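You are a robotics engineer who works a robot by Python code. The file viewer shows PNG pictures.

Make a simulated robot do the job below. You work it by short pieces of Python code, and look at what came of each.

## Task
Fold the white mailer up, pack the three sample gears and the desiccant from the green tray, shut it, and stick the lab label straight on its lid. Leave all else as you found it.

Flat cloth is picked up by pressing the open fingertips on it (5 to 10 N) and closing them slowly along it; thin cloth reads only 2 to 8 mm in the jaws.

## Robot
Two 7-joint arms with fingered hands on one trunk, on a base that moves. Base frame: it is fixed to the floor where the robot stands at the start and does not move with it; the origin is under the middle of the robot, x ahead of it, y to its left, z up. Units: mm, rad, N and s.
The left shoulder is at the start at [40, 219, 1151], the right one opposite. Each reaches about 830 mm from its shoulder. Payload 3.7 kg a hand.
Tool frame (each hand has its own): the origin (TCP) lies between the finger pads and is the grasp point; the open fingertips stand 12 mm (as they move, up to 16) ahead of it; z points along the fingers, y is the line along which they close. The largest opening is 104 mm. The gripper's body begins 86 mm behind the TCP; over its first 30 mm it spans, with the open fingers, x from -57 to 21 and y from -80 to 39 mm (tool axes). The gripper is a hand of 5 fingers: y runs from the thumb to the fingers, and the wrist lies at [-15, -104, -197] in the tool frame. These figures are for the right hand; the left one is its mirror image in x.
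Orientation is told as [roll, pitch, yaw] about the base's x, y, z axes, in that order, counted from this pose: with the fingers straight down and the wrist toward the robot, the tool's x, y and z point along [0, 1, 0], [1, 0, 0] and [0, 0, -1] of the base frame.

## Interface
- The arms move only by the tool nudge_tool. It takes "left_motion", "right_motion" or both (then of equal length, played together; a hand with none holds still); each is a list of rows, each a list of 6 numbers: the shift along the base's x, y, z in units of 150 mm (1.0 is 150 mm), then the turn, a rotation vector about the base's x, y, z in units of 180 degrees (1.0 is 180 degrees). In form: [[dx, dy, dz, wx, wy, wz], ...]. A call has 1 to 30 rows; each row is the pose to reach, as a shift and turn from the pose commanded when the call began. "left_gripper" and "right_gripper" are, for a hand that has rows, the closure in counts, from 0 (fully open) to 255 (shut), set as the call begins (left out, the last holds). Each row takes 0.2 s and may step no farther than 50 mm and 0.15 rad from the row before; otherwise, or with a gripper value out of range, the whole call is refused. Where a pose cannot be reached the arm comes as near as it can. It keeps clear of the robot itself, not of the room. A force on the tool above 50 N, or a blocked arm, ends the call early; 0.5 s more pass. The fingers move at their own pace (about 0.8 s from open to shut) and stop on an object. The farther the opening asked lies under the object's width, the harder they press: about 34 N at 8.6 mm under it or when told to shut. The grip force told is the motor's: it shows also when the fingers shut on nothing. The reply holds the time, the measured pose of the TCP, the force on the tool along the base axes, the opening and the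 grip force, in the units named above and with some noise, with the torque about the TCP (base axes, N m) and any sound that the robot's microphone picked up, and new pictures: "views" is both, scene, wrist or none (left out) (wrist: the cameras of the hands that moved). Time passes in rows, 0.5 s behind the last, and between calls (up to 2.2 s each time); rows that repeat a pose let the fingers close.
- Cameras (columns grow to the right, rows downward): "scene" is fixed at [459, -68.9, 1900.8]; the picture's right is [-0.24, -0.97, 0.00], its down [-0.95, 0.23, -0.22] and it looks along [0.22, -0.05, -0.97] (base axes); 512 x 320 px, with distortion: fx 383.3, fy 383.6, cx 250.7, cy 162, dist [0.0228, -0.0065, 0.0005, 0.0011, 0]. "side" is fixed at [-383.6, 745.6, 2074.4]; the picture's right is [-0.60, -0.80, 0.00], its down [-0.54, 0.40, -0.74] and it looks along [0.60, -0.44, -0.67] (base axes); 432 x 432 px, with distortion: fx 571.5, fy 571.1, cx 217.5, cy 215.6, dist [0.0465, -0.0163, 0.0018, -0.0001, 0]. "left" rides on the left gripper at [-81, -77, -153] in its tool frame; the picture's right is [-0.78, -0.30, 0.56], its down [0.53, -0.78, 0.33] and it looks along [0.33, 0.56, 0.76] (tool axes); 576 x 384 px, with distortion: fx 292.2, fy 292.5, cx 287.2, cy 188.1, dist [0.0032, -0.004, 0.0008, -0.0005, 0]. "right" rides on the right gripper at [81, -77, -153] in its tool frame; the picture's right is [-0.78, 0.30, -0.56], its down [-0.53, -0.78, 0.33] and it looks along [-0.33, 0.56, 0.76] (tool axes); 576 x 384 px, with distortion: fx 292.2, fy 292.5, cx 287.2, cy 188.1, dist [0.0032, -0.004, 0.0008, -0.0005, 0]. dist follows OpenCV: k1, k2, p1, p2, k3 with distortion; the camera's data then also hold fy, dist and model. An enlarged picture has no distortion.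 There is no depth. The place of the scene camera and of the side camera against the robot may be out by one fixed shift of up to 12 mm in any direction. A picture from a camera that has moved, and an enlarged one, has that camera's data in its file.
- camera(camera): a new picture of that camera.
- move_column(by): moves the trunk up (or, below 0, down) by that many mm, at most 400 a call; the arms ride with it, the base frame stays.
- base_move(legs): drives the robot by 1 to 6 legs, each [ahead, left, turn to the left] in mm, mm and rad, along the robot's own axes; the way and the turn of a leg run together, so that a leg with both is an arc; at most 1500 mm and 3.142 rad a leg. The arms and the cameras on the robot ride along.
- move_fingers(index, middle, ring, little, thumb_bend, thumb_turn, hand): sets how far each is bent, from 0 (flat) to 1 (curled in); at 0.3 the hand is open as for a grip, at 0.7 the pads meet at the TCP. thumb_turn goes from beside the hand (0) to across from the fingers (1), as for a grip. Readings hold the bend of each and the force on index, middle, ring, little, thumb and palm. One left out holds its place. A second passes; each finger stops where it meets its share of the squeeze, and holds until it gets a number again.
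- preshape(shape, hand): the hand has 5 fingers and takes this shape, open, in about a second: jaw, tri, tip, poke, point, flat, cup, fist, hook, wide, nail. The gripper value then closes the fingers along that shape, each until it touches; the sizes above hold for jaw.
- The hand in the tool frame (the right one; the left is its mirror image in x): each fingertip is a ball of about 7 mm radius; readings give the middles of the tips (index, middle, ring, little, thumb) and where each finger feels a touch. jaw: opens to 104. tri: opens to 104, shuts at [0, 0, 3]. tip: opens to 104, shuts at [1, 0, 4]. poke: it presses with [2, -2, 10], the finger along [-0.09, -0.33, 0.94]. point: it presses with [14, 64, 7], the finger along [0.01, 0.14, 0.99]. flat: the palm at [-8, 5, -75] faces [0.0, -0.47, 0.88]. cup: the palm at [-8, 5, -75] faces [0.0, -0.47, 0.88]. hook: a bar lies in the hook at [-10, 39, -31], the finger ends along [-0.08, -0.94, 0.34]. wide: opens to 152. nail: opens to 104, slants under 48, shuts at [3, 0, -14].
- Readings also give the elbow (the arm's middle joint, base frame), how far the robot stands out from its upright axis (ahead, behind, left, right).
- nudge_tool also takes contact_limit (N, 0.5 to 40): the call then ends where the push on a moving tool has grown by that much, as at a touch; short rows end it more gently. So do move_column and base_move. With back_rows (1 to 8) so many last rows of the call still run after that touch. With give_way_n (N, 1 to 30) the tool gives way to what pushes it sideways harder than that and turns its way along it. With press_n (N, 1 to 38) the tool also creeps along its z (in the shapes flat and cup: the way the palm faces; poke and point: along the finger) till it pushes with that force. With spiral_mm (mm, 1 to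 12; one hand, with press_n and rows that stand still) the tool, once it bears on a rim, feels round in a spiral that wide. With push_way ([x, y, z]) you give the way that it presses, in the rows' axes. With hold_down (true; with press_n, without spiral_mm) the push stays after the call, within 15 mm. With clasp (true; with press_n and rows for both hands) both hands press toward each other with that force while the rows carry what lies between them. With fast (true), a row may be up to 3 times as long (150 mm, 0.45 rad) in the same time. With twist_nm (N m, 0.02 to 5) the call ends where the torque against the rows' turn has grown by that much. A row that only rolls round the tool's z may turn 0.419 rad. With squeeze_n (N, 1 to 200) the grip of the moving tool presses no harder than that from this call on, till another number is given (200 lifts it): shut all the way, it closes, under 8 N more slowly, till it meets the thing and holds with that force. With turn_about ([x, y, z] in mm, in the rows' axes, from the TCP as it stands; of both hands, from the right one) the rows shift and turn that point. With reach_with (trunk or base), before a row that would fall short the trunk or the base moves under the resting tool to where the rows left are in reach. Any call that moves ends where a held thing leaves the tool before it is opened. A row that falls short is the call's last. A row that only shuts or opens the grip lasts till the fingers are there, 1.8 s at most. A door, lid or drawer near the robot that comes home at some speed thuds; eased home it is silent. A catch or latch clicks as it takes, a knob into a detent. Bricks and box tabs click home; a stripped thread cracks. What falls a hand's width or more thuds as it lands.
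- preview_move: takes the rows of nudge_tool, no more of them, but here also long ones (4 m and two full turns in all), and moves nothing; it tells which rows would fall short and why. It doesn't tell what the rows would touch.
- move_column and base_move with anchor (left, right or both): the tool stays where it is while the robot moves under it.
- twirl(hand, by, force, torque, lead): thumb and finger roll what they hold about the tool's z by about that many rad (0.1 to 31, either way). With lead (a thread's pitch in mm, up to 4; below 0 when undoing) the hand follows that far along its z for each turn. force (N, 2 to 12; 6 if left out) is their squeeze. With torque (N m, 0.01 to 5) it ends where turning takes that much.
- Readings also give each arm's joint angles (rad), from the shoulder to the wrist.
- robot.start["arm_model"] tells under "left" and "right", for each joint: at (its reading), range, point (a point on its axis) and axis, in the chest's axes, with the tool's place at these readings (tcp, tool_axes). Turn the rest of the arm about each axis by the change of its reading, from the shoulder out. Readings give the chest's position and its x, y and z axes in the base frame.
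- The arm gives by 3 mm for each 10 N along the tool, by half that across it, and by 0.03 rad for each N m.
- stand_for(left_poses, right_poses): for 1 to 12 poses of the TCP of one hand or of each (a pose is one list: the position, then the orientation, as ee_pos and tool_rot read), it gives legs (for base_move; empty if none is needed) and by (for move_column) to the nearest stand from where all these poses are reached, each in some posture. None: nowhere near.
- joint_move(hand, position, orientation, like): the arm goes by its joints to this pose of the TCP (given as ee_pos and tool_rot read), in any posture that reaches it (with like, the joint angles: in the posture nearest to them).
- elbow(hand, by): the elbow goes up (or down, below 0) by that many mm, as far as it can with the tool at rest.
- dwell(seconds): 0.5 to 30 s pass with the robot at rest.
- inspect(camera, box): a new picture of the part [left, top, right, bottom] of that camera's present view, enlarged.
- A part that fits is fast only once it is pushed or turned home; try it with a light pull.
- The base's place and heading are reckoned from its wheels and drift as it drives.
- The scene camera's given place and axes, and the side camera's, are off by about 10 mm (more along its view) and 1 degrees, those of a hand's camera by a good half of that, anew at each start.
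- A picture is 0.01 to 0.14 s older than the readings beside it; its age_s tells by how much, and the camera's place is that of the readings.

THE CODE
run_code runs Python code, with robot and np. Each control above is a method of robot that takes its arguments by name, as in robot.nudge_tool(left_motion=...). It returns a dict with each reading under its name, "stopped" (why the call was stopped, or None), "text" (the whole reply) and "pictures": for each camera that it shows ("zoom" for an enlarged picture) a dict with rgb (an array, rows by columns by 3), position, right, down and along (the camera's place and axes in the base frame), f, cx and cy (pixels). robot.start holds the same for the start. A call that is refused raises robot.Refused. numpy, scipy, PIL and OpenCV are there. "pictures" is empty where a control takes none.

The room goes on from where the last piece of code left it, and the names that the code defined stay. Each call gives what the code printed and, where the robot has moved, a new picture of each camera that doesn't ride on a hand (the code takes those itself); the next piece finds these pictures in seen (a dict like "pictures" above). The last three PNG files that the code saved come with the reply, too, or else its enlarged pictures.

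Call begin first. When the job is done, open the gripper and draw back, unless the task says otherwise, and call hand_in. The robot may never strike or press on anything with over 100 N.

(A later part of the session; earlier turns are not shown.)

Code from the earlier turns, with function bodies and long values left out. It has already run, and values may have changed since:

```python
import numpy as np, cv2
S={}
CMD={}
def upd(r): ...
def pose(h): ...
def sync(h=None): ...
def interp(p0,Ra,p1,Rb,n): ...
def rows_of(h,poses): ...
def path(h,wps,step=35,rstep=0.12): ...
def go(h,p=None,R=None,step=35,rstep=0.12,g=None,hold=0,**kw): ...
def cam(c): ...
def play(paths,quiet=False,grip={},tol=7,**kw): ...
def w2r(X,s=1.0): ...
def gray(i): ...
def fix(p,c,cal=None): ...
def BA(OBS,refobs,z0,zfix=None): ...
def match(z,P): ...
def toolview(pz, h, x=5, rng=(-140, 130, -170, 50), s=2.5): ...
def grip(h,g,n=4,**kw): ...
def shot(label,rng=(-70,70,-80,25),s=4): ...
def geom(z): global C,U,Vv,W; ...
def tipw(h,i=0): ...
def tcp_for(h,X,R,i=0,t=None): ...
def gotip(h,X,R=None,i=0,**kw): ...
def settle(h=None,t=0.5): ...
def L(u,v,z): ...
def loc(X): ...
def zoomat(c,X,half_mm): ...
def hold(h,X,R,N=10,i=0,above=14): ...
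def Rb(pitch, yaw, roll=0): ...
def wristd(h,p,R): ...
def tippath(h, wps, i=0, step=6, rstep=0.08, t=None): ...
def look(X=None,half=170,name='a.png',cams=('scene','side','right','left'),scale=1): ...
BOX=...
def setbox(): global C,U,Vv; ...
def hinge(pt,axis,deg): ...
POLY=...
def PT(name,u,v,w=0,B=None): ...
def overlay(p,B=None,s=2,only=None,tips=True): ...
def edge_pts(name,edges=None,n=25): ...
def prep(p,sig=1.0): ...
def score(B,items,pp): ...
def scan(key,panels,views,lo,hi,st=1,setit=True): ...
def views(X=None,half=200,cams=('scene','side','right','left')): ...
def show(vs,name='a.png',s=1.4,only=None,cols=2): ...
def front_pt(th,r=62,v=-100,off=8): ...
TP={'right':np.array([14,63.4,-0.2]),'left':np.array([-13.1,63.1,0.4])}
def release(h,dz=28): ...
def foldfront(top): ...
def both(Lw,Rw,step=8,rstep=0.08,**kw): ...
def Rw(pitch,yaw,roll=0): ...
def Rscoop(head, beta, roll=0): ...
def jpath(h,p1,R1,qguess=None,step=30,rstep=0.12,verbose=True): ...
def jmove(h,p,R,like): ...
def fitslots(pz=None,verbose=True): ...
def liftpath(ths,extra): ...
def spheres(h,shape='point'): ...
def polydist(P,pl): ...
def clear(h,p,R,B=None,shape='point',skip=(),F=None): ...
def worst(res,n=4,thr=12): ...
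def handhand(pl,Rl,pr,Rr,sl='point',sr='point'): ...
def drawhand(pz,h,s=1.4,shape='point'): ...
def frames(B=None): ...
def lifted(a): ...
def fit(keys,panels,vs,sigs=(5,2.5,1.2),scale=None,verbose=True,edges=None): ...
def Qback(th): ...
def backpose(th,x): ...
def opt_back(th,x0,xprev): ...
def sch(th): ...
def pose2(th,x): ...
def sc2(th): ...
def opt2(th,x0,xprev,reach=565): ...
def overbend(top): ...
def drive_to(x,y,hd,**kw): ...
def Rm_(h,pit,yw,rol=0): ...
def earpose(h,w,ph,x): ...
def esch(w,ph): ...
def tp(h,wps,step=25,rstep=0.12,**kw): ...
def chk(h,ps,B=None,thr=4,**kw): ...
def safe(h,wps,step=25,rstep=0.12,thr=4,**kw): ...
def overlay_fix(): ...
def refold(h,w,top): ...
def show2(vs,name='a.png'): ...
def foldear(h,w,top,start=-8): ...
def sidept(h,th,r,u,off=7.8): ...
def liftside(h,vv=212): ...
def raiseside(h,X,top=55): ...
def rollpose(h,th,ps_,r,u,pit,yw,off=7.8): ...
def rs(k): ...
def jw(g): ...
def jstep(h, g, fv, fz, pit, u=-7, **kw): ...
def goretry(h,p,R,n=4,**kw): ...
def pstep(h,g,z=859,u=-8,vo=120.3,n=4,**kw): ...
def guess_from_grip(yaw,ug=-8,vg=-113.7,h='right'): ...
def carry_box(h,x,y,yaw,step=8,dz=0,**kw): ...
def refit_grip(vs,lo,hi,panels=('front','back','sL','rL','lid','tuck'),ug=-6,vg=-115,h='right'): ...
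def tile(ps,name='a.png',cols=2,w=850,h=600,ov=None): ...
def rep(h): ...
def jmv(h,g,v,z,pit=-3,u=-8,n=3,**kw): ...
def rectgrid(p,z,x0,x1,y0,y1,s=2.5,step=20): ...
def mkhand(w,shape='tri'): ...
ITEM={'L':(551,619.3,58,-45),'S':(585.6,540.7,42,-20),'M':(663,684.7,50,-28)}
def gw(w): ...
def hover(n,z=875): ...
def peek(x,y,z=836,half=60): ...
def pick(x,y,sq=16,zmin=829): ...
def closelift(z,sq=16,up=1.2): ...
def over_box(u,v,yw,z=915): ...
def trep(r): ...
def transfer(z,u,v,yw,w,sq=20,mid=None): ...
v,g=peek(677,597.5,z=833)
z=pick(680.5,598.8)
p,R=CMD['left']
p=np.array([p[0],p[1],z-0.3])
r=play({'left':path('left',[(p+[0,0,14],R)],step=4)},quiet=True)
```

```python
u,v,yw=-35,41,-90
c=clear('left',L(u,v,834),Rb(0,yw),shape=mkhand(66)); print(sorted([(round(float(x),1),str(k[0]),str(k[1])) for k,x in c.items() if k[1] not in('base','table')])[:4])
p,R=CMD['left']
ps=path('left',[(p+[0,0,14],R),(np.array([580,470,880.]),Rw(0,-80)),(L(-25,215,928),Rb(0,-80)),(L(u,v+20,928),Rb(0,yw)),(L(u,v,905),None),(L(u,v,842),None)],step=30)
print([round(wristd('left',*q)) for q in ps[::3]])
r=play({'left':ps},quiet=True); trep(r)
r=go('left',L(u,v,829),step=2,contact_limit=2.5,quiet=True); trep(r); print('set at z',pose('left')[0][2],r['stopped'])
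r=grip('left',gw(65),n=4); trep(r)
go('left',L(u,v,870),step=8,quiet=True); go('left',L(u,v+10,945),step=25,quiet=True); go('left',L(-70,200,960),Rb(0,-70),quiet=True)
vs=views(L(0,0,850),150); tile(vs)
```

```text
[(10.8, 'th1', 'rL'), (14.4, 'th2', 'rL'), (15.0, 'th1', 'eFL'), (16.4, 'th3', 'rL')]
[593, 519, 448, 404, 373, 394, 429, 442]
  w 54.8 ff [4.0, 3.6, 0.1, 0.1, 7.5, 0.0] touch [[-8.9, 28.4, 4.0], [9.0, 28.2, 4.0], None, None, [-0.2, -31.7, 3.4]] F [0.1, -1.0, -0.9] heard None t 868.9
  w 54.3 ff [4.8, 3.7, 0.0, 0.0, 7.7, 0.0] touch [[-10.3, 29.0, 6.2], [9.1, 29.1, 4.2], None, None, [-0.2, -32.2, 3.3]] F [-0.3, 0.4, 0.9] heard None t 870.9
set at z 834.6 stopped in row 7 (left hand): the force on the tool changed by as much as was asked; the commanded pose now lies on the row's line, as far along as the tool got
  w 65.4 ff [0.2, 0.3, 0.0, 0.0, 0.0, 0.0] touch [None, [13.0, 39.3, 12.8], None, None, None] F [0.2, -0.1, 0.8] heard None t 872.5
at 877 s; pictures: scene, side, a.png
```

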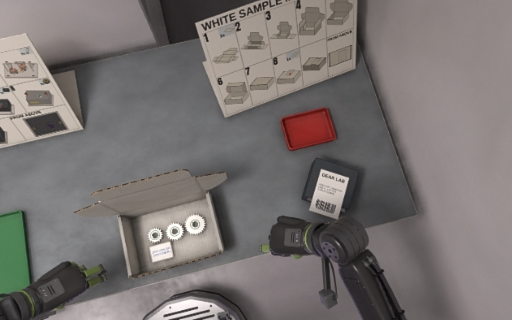

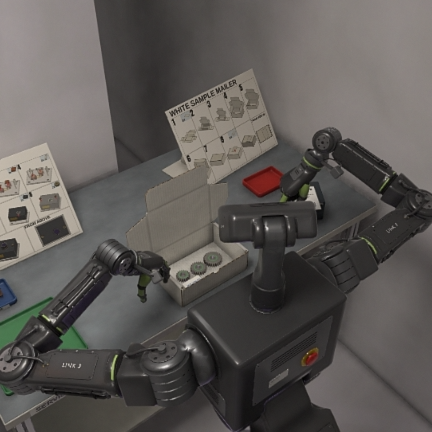

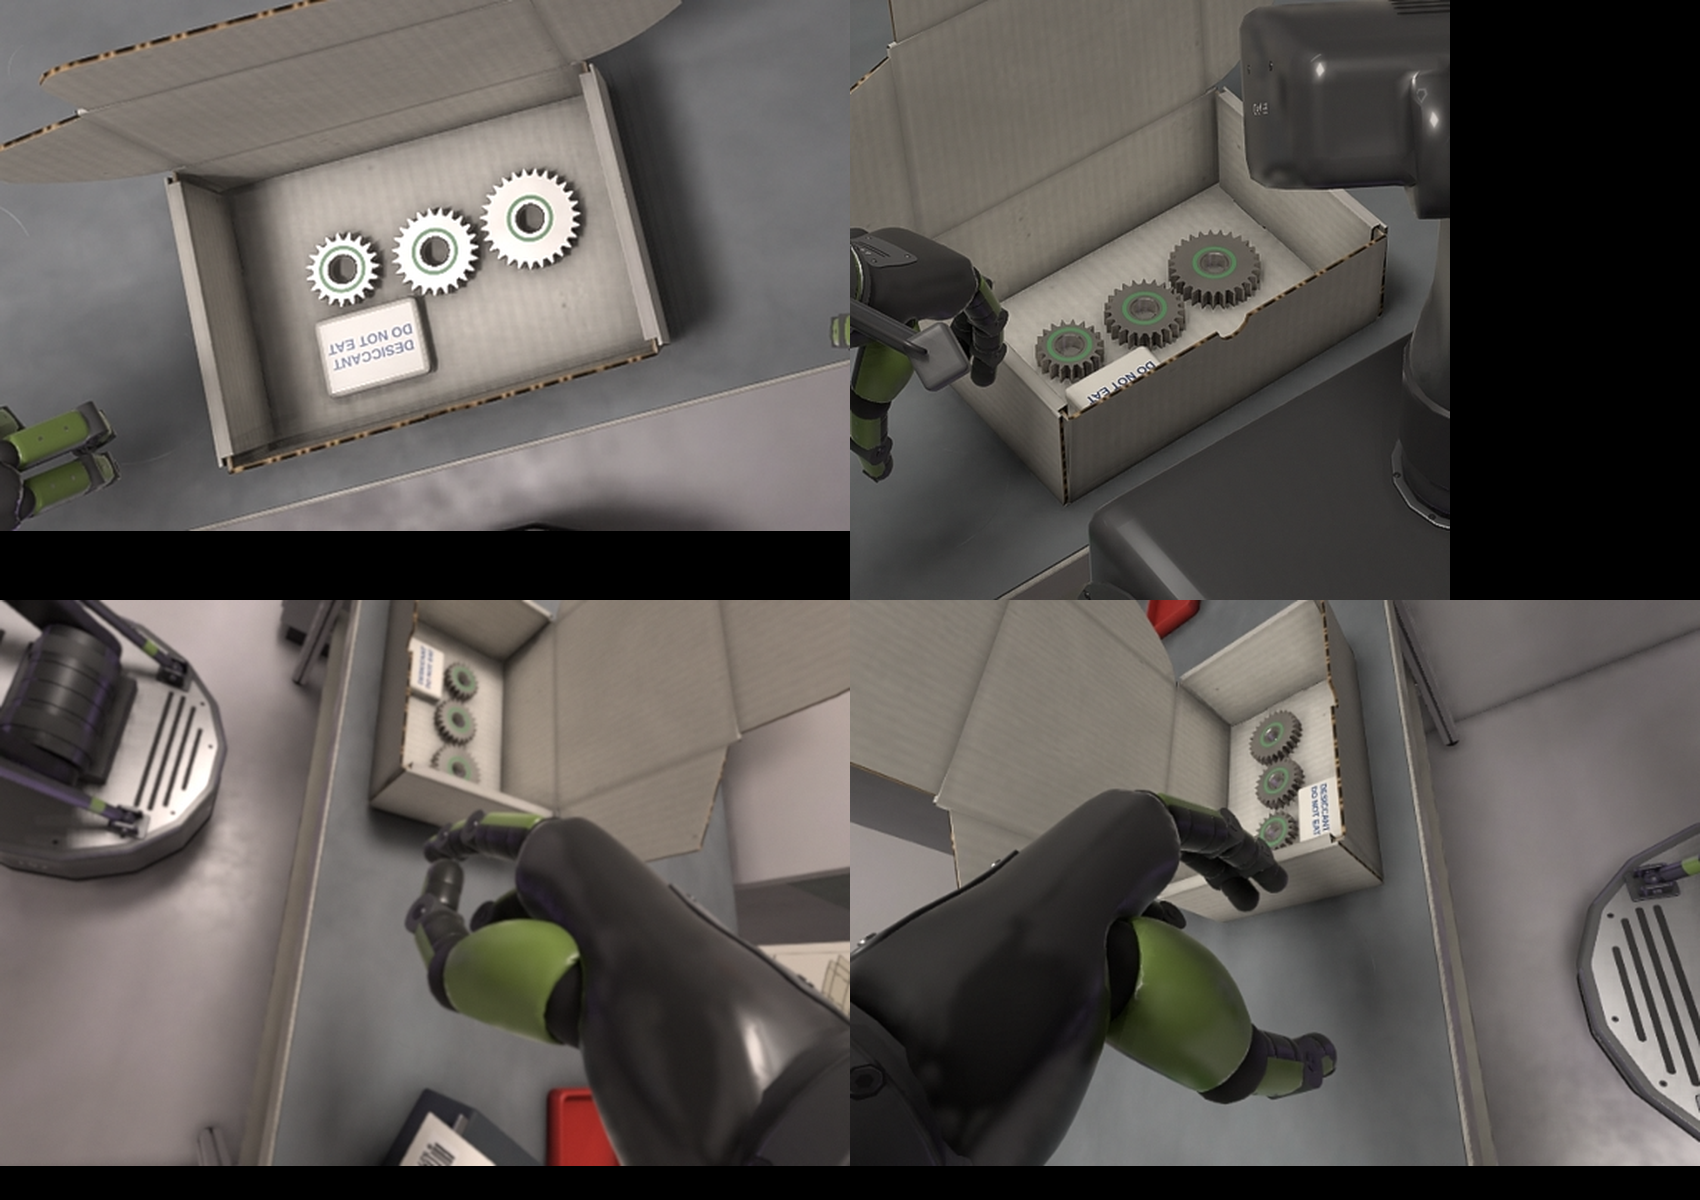

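```python
r=upd(robot.preshape(shape='point',hand='left'))
go('left',L(-90,240,990),Rm_('left',0,-70),quiet=True)
B0=L(-480,0,0)
drive_to(B0[0],B0[1],BOX['yaw'],anchor='both')
r=upd(robot.move_column(by=90,anchor='both')); settle(); sync('left'); sync('right'); print(S['chest position'],S['trunk travel left (down, up)'],S['left_elbow'],S['right_elbow'])
for k in ('lid','wL','tuck','front'): print(k,np.round(POLY[k],1).tolist())
for j in robot.start['arm_model']['left']['joints'] if 'joints' in robot.start['arm_model']['left'] else []: print(j['range'])
vs=views(L(40,0,960),210)
fit(['x','y','yaw','lid'],['front','back','lid','tuck','wL','wR'],vs[:2],sigs=(2.5,1.2)); show(vs,'a.png')
```

```text
None [77.8, 92.4, 0.034] [78.9, 94.2, 1135.7]
[80.2, 95.1, 1226.3] [-464.0, 8.0] [194.7, 615.2, 1176.2] [230.7, -412.4, 1140.6]
lid [[155.3, -108.0], [304.7, -107.5], [304.7, 107.5], [155.3, 108.0]]
wL [[157.0, 108.0], [160.0, 122.0], [168.0, 135.0], [181.0, 149.0], [220.8, 176.2], [273.4, 176.4], [298.0, 108.0]]
tuck [[304.7, -102.6], [355.0, -102.6], [370.0, -96.0], [377.0, -82.0], [377.0, 82.0], [370.0, 96.0], [355.0, 102.6], [304.7, 102.6]]
front [[-77.8, -115.0], [-154.6, -115.0], [-154.6, 115.0], [-77.8, 115.0]]
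{'x': 556.3, 'y': 110.0, 'yaw': 1.8, 'lid': -5.7} score 1264
at 887 s; pictures: scene, side, a.png
```

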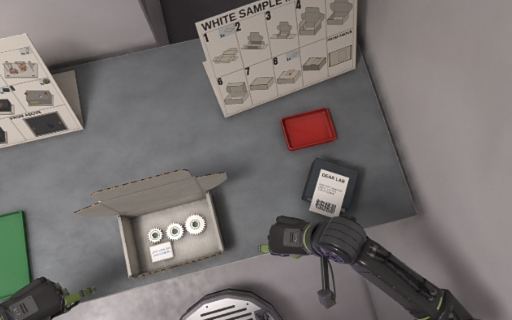

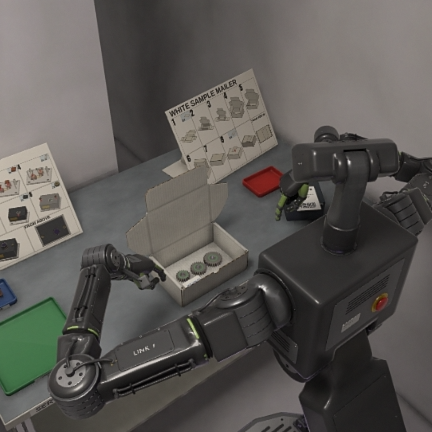

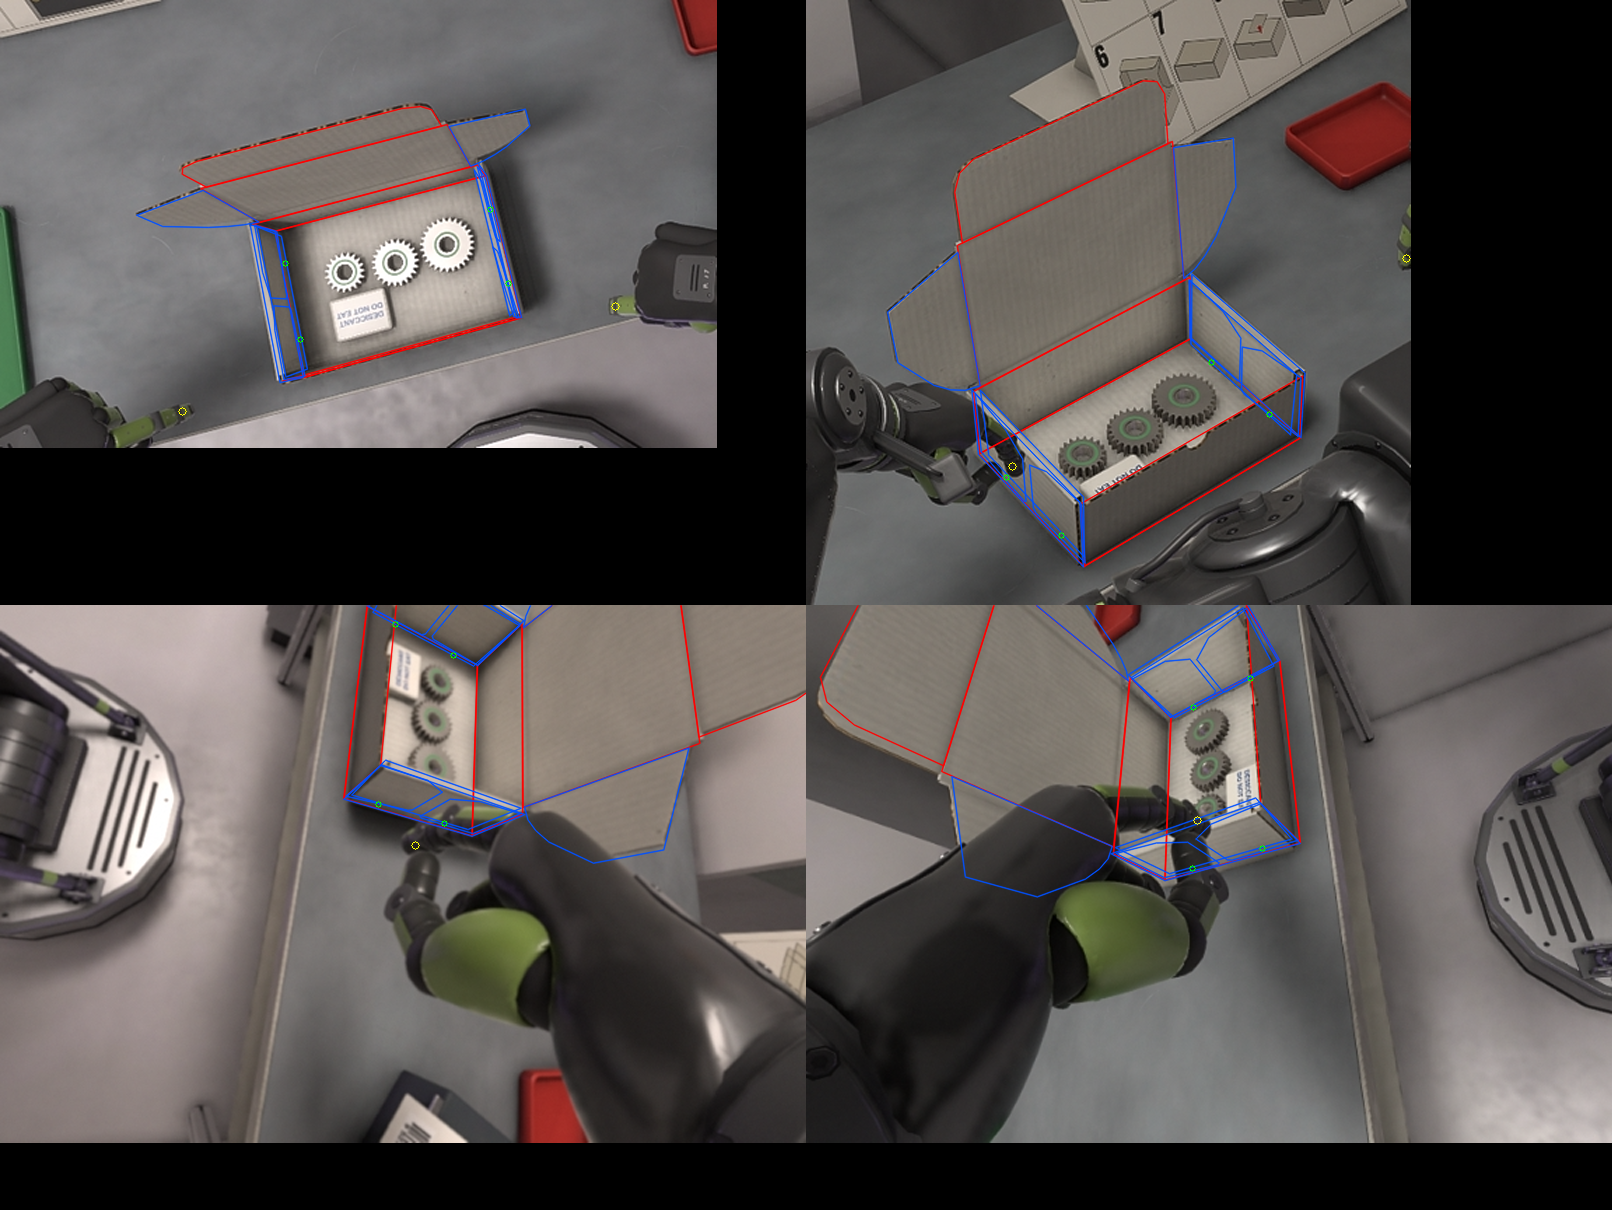

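```python
def tuckpose(h,ph,r,v,pit,yw,off=7.8,lid=None):
    B=dict(BOX,tuck=ph); 
    if lid is not None: B['lid']=lid
    X=PT('tuck',304+r,v,-off,B); R=Rm_(h,pit,yw); return X-R@TP[h],R,B
def top(res,n=3,skip=()): return [(round(float(x)),str(k[0]),str(k[1])) for k,x in sorted(res.items(),key=lambda a:a[1]) if (k[0],k[1]) not in skip][:n]
Rs=Rm_('right',-55,-25); Xs=PT('lid',155.3+108,-5,7.8); ps_=Xs-Rs@TP['right']; print(loc(Xs),wristd('right',ps_,Rs))
for ph in (0,90,100): print(ph,top(clear('right',ps_,Rs,dict(BOX,tuck=ph)),4))
for ph in (0,20,45,70,100):
    best=[]
    for pit in (-30,-20,-10,0,10):
        for yw in (-100,-90,-75,-60):
            p,R,B=tuckpose('left',ph,58,40,pit,yw); c=clear('left',p,R,B)
            m=min(x for k,x in c.items() if k[0] not in('idx3','idx2')); m2=min(x for k,x in c.items() if k[0]=='idx2')
            best.append((round(min(m,m2+8)),pit,yw,round(wristd('left',p,R)),handhand(p,R,ps_,Rs)[0]))
    print(ph,sorted(best)[::-1][:6])
```

```text
[  80.73   -5.   1007.46] 392.75358700274705
0 [(0, 'idx3', 'lid'), (12, 'idx2', 'lid'), (30, 'rng1', 'lid'), (30, 'rng2', 'lid')]
90 [(0, 'idx3', 'lid'), (12, 'idx2', 'lid'), (17, 'p2', 'tuck'), (20, 'mid1', 'tuck')]
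100 [(0, 'idx3', 'lid'), (6, 'p2', 'tuck'), (8, 'rng1', 'tuck'), (9, 'mid1', 'tuck')]
0 [(7, 10, -100, 606, 96), (6, 10, -75, 549, 96), (6, 10, -90, 583, 96), (6, 0, -100, 606, 96), (5, 10, -60, 516, 95), (4, 0, -75, 533, 96)]
20 [(12, 10, -100, 586, 94), (11, 10, -90, 564, 94), (11, 0, -100, 586, 94), (10, 10, -60, 497, 94), (10, 10, -75, 530, 94), (8, 0, -60, 471, 94)]
45 [(17, 10, -90, 539, 86), (17, 10, -100, 561, 86), (17, 0, -100, 561, 86), (16, 10, -75, 505, 86), (15, 10, -60, 472, 86), (15, 0, -90, 533, 86)]
70 [(20, 10, -60, 451, 71), (20, 10, -75, 484, 72), (20, 10, -90, 518, 72), (20, 10, -100, 541, 72), (20, 0, -90, 513, 72), (20, 0, -100, 541, 72)]
100 [(22, 10, -60, 437, 55), (22, 10, -75, 471, 55), (22, 10, -90, 505, 56), (22, 10, -100, 528, 56), (21, 0, -60, 414, 55), (21, 0, -75, 457, 56)]
at 887 s; pictures: none, as the robot has not moved
```

```python
Rs=Rm_('right',-60,-25); Xs=PT('lid',155.3+104,5,7.8); ps_=Xs-Rs@TP['right']
print(top(clear('right',ps_,Rs,dict(BOX,tuck=102)),4))
wr=[(L(-110,-90,1010),Rm_('right',-25,-45)),(L(-20,-10,1004),Rs),(Xs-12*U,None)]
psr=tippath('right',wr,step=45,rstep=0.14,t=TP['right']); print([round(wristd('right',*q)) for q in psr]); chk('right',psr)
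print(robot.preview_move(right_motion=rows_of('right',psr))['text'].split('\n')[0])
def TK(ph): return dict(ph=ph,r=np.interp(ph,[0,40,102],[61,60,58]),v=30,pit=np.interp(ph,[0,45,102],[6,0,-8]),yw=np.interp(ph,[0,102],[-78,-70]))
def tk(ph,**kw): k=TK(ph); return tuckpose('left',k['ph'],k['r'],k['v'],k['pit'],k['yw'],**kw)
p0_,R0_,_=tk(0); X0=p0_+R0_@TP['left']
wl=[(L(-20,200,1100),Rm_('left',0,-72)),(L(20,120,1160),None),(X0+14*U+[0,0,45],R0_),(X0+14*U,None)]
psl=tippath('left',wl,step=45,rstep=0.14,t=TP['left']); print([round(wristd('left',*q)) for q in psl]); chk('left',tippath('left',wl,step=8,t=TP['left']))
arc=[tk(a)[:2] for a in range(0,103,10)]
print(len(psl),robot.preview_move(left_motion=rows_of('left',psl+arc))['text'].split('\n')[0])
for a in (0,10,20,40,70,102):
    p,R,B=tk(a); print(a,top(clear('left',p,R,B),3),handhand(p,R,ps_,Rs))
```

```text
[(0, 'idx3', 'lid'), (12, 'idx2', 'lid'), (15, 'p2', 'tuck'), (17, 'idx1', 'tuck')]
[325, 301, 278, 256, 237, 221, 228, 241, 259, 283, 312, 344, 373, 405]
 path check right clear
right hand would fall short: row 6 (row 6: joint 4 at its end (1 is at the shoulder); short by 13.0 mm and 0.07 rad; another posture of the arm reaches the last pose; with reach_with the robot looks for a place from which the rows are in reach)
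[372, 397, 425, 433, 444, 457, 484, 513, 543, 575, 565]
 path check left clear
11 every row is in reach
0 [(-2, 'idx2', 'tuck'), (-2, 'idx3', 'tuck'), (10, 'th3', 'tuck')] (96, 'idx3', 'idx3')
10 [(-1, 'idx3', 'tuck'), (0, 'idx2', 'tuck'), (10, 'th3', 'tuck')] (95, 'idx3', 'idx3')
20 [(-1, 'idx3', 'tuck'), (2, 'idx2', 'tuck'), (10, 'th3', 'tuck')] (94, 'idx3', 'idx3')
40 [(0, 'idx3', 'tuck'), (6, 'idx2', 'tuck'), (13, 'th3', 'tuck')] (86, 'idx3', 'idx1')
70 [(0, 'idx3', 'tuck'), (11, 'idx2', 'tuck'), (18, 'th3', 'tuck')] (65, 'idx3', 'idx1')
102 [(1, 'idx3', 'tuck'), (12, 'idx2', 'tuck'), (22, 'th2', 'tuck')] (42, 'idx3', 'idx1')
at 887 s; pictures: scene, side
```

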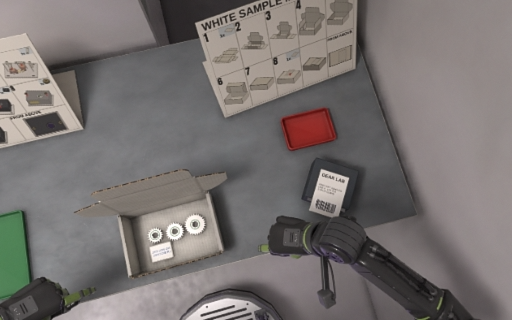

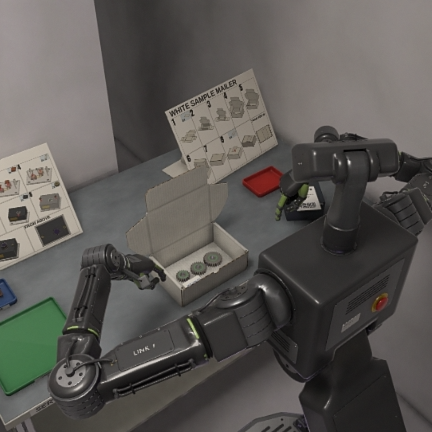

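```python
wr=[(L(-30,-90,1005),Rm_('right',-22,-55)),(L(20,-10,1004),Rs),(Xs-12*U,None)]
safe('right',wr,step=35)
safe('left',wl,step=40); settle()
sync('left'); sync('right')
tp('right',[(Xs-1*U,None)],step=3)
print(loc(tipw('right')),loc(tipw('left')),S['right_finger forces'],S['left_finger forces'])
vs=views(L(60,0,1040),170); show(vs,'a.png')
```

```text
path check right clear
 path check left clear
[  79.07    5.44 1002.67] [ 120.59   29.78 1107.78] [0.0, 0.1, 0.0, 0.0, 0.0, 0.0] [0.0, 0.0, 0.0, 0.0, 0.1, 0.0]
at 896 s; pictures: scene, side, a.png
```

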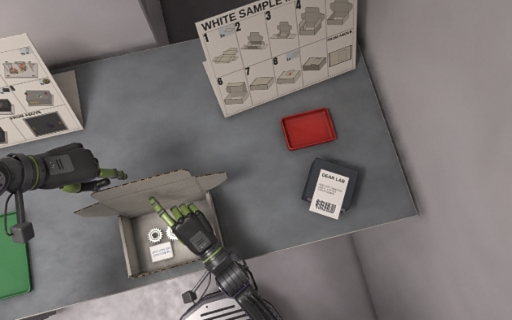

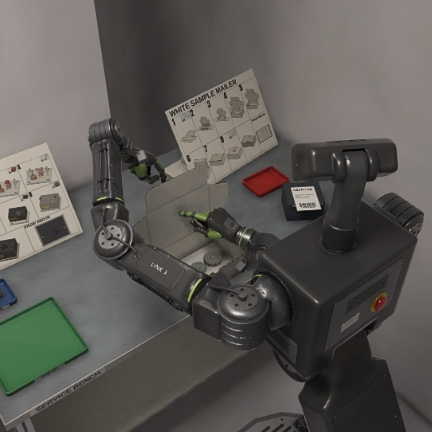

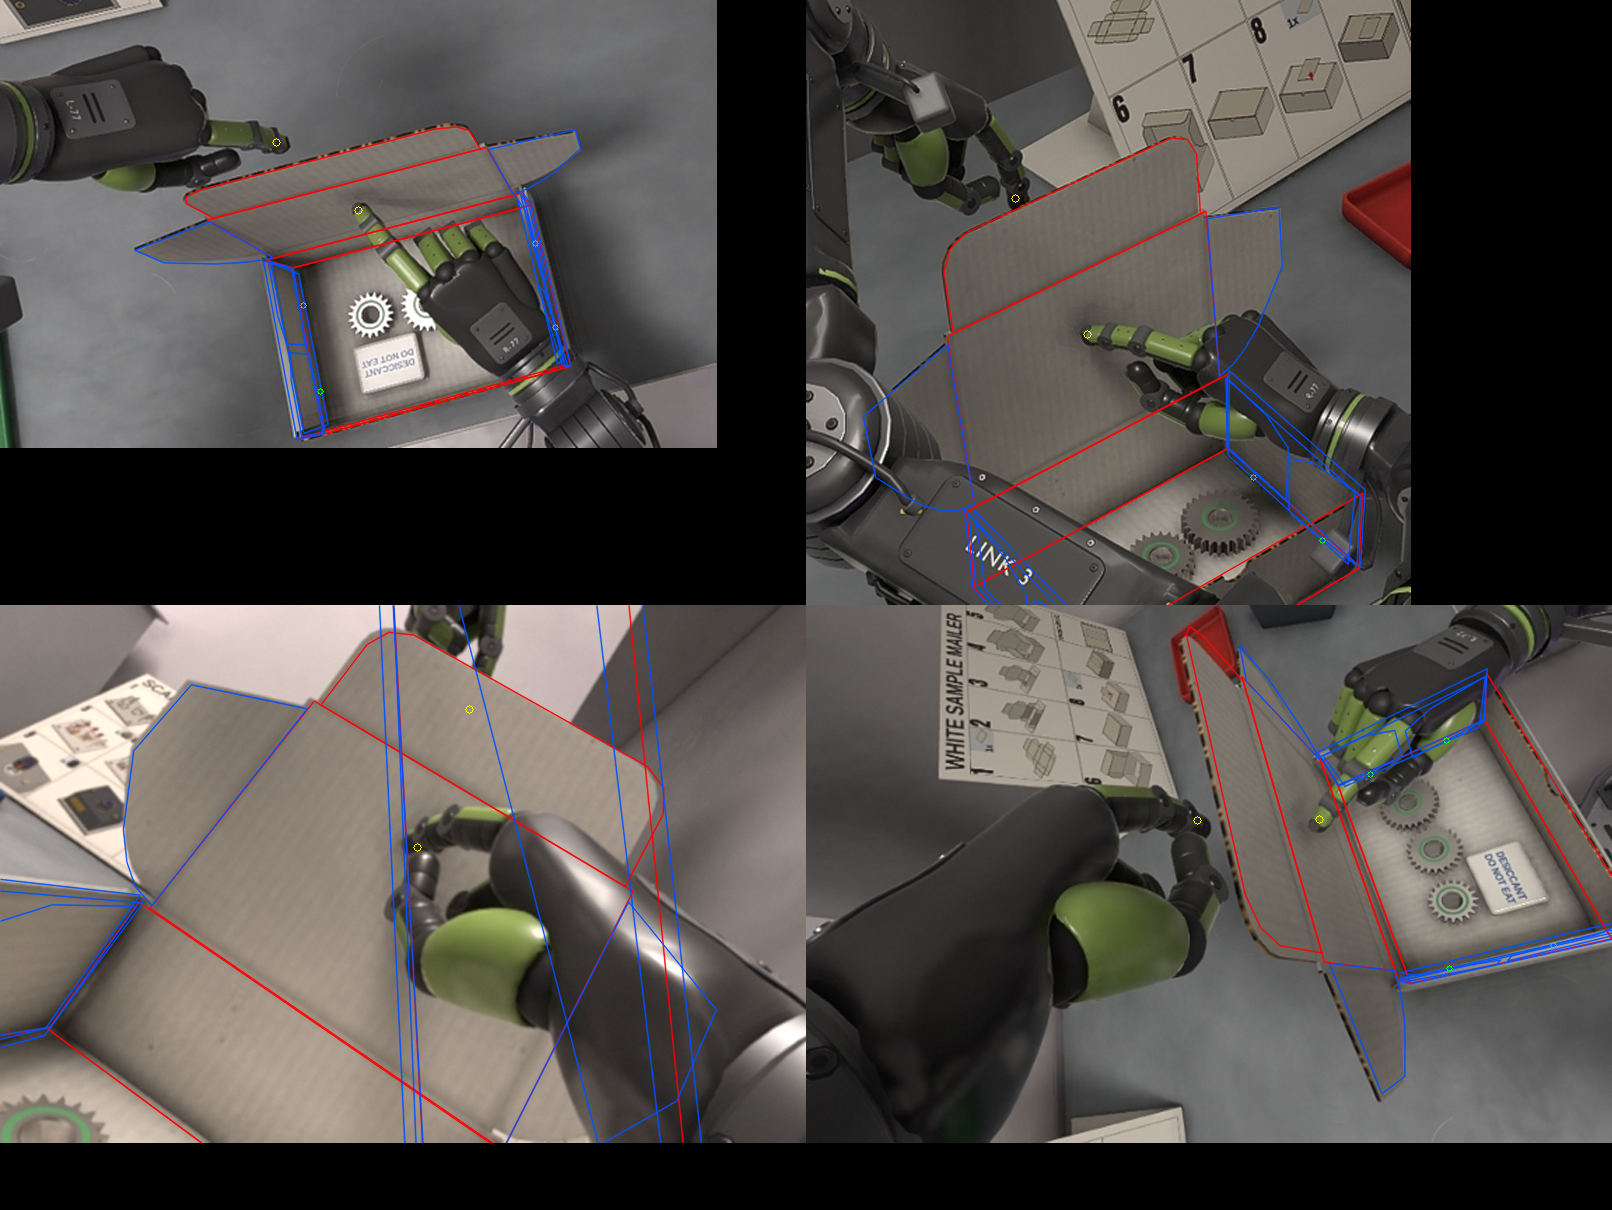

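```python
ps=[tk(a,lid=np.interp(a,[0,20],[-5.7,-4.2]))[:2] for a in np.arange(0,56,3.)]
r=play({'left':interp(*CMD['left'],*ps[0],4)+ps[1:]},tol=10); print(S['right_finger forces'],S['right_ft_force'])
BOX.update(tuck=55,lid=-4)
vs=views(L(60,0,1020),170); fit(['lid','tuck'],['lid','tuck','wL','wR'],vs[:3]); show(vs,'a.png')
```

```text
t=901.3 stopped=None
 left p=[596.6, 206.8, 1092.7] rpy=[0.0, -0.028, -1.245] F=[4.5, 0.4, 2.5] w=0.1 g=0.0 ff=[4.7, 0.0, 0.1, 0.0, 0.0, 0.0]
  | left_touch: [[-18.8, 66.0, 5.5], -, -, -, -]
  | right_touch: [[10.6, 69.8, 5.1], -, -, -, -]
  | left joints allow a turn about the tool's z of: [1.396, -3.665]
[8.4, 0.0, 0.1, 0.0, 0.1, 0.1] [-9.1, 0.8, 0.4]
{'lid': -1.7, 'tuck': 45.6} score 1139
at 901 s; pictures: scene, side, a.png
```

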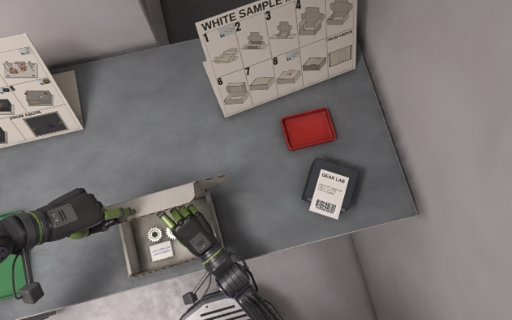

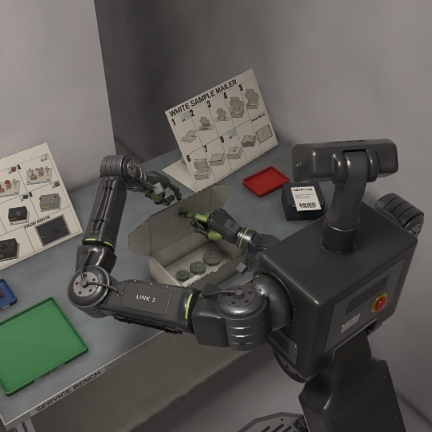

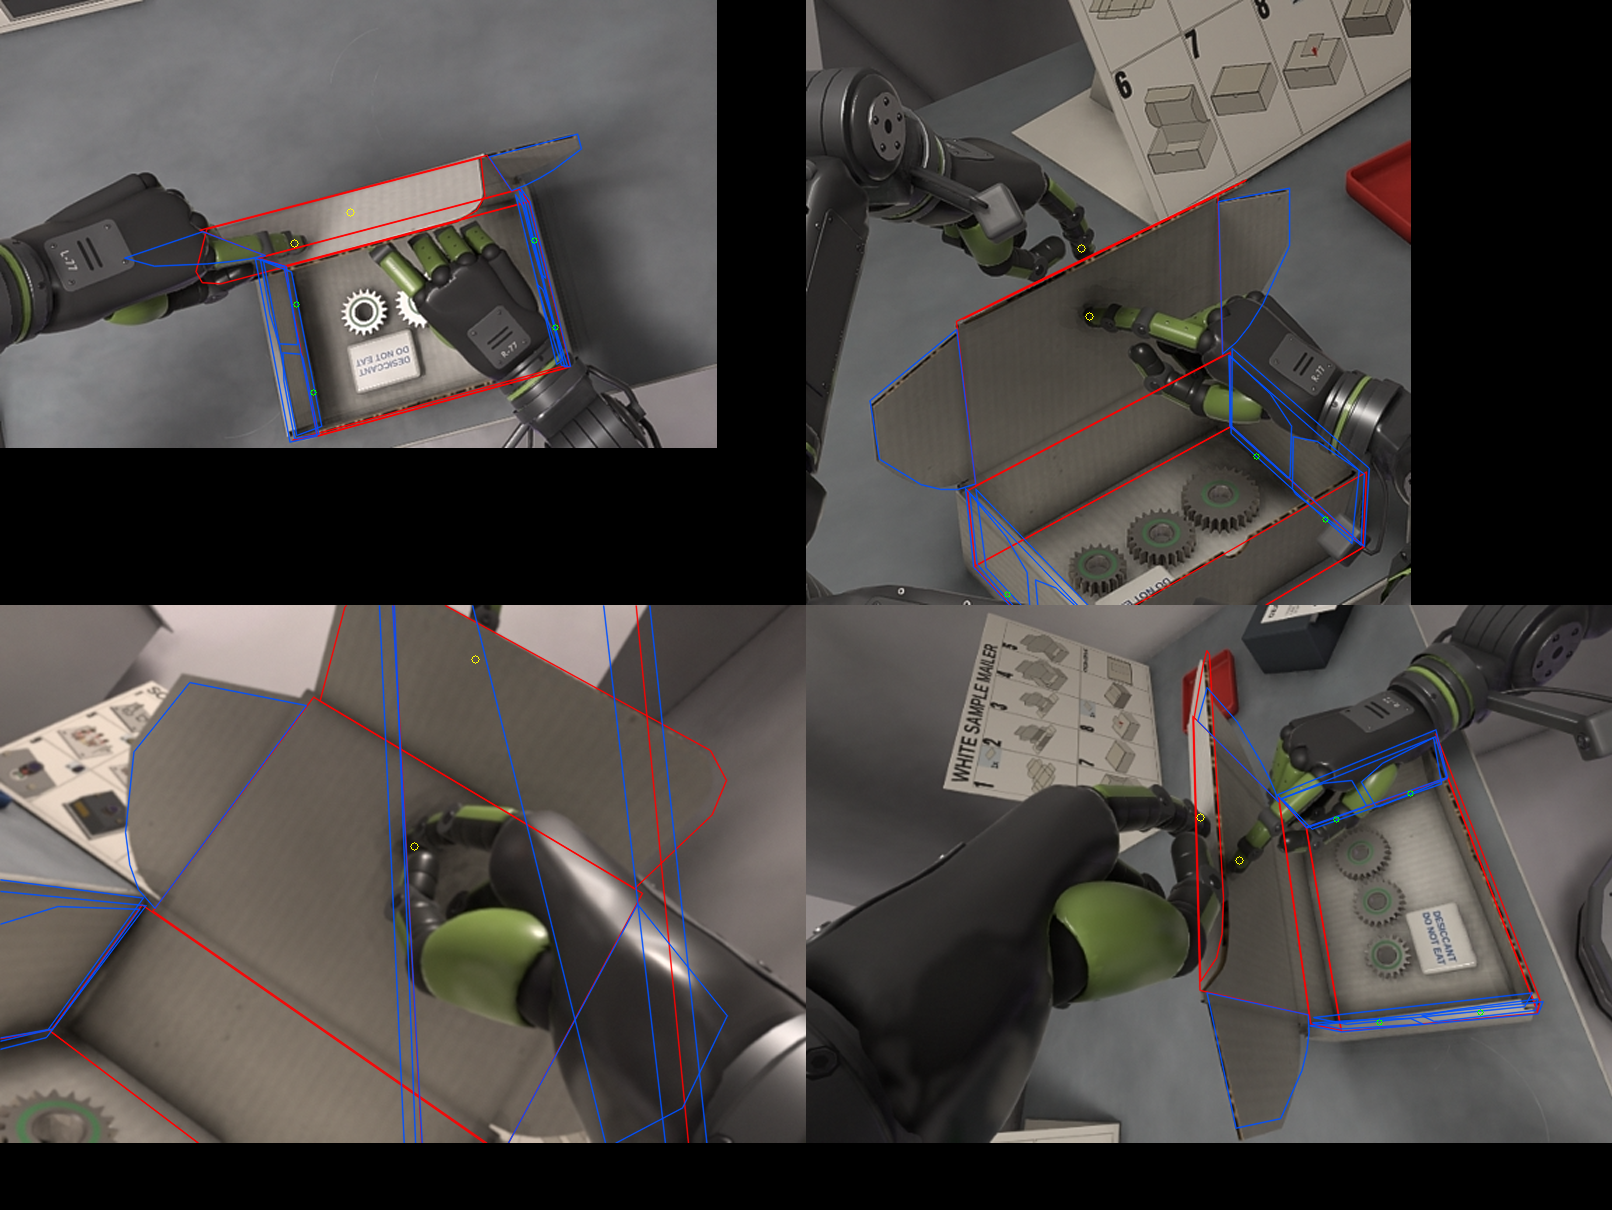

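```python
fit(['x','y','yaw'],['front','back'],vs[:2],sigs=(2.5,1.2)); fit(['lid','tuck'],['lid','tuck','wL','wR'],vs[:3],sigs=(2.5,1.2))
l0=BOX['lid']
for a0,a1 in ((55,79),(79,101)):
    ps=[tk(a,lid=np.interp(a,[50,90],[l0-1.5,-4.5]))[:2] for a in np.arange(a0+1,a1+1,3.)]
    r=play({'left':ps},tol=10,quiet=True); print(a1,loc(tipw('left')),S['left_ft_force'],S['left_finger forces'],S['right_finger forces'],S['right_ft_force'])
BOX.update(tuck=96,lid=-4)
vs=views(L(60,0,1000),170); fit(['lid','tuck'],['lid','tuck','wL','wR'],vs[:3]); show(vs,'a.png')
```

```text
{'x': 560.1, 'y': 107.2, 'yaw': 2.9} score 289
{'lid': -0.3, 'tuck': 44.5} score 1250
79 [  31.24   32.37 1074.01] [2.6, 2.0, 4.0] [4.0, 0.1, 0.1, 0.0, 0.1, 0.0] [3.5, 0.1, 0.0, 0.1, 0.0, 0.0] [-3.0, 0.3, -0.7]
101 [  29.25   30.57 1053.29] [-0.1, -0.1, 4.0] [3.7, 0.0, 0.1, 0.1, 0.1, 0.0] [0.6, 0.1, 0.0, 0.0, 0.1, 0.0] [-0.5, -0.5, 0.5]
{'lid': -2.1, 'tuck': 93.7} score 1458
at 905 s; pictures: scene, side, a.png
```

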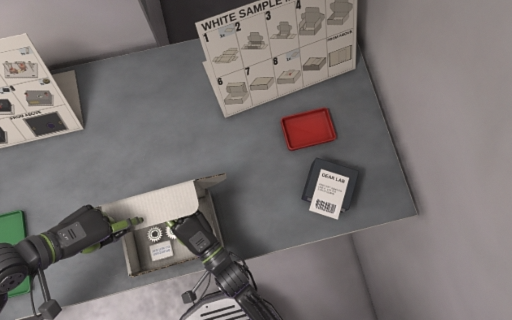

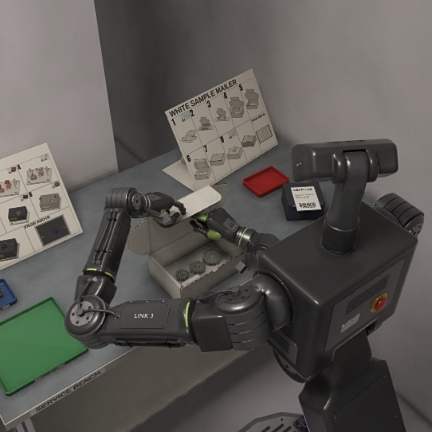

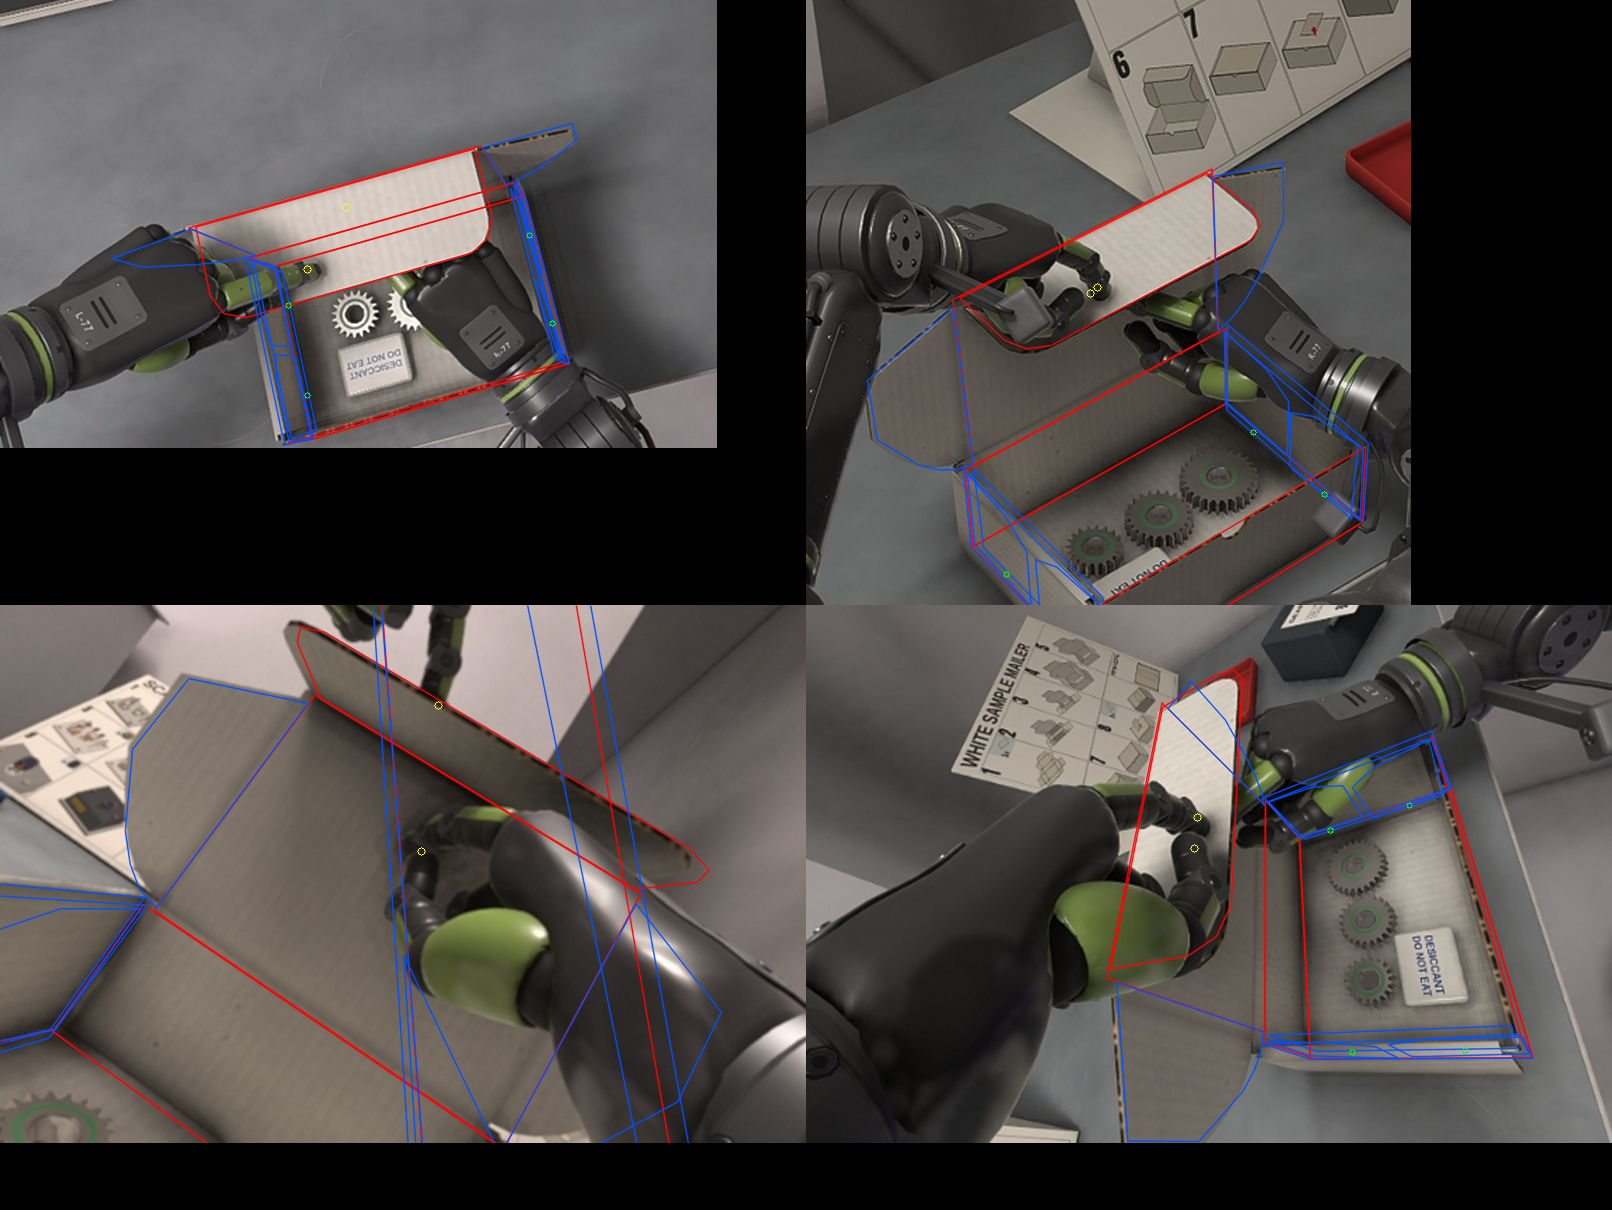

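```python
X=CMD['left'][0]+CMD['left'][1]@TP['left']
tp('left',[(X+[0,0,-8]+1*U,None)],step=2); print(S['left_ft_force'],S['right_finger forces'])
ps=[tk(a,lid=-3)[:2] for a in np.arange(100,40,-6.)]
play({'left':ps},quiet=True,tol=10); print(S['left_finger forces'])
tp('left',[(L(40,60,1150),None),(L(-30,230,1100),Rm_('left',0,-72))],step=35)
tp('right',[(L(0,-15,990),None),(L(-50,-90,990),Rm_('right',-22,-58)),(L(-70,-200,990),Rm_('right',0,-72))],step=30)
settle(); sync('left'); sync('right')
BOX.update(tuck=65,lid=-3,x=558,y=111,yaw=2); setbox()
vs=views(L(40,0,960),200)
fit(['x','y','yaw'],['front','back','sL','sR'],vs[:3]); fit(['lid','tuck'],['lid','tuck','wL','wR'],vs[:3]); fit(['x','y','yaw','lid','tuck'],['front','back','lid','tuck','wL','wR'],vs[:3],sigs=(2,1.2)); show(vs,'a.png')
```

```text
[-0.6, 0.9, 3.4] [0.0, 0.0, 0.1, 0.0, 0.1, 0.1]
[0.0, 0.1, 0.0, 0.1, 0.0, 0.0]
{'x': 561.4, 'y': 106.8, 'yaw': 2.7} score 880
{'lid': -5.9, 'tuck': 67.7} score 1529
{'x': 561.0, 'y': 110.9, 'yaw': 2.4, 'lid': -5.9, 'tuck': 67.4} score 2297
at 917 s; pictures: scene, side, a.png
```

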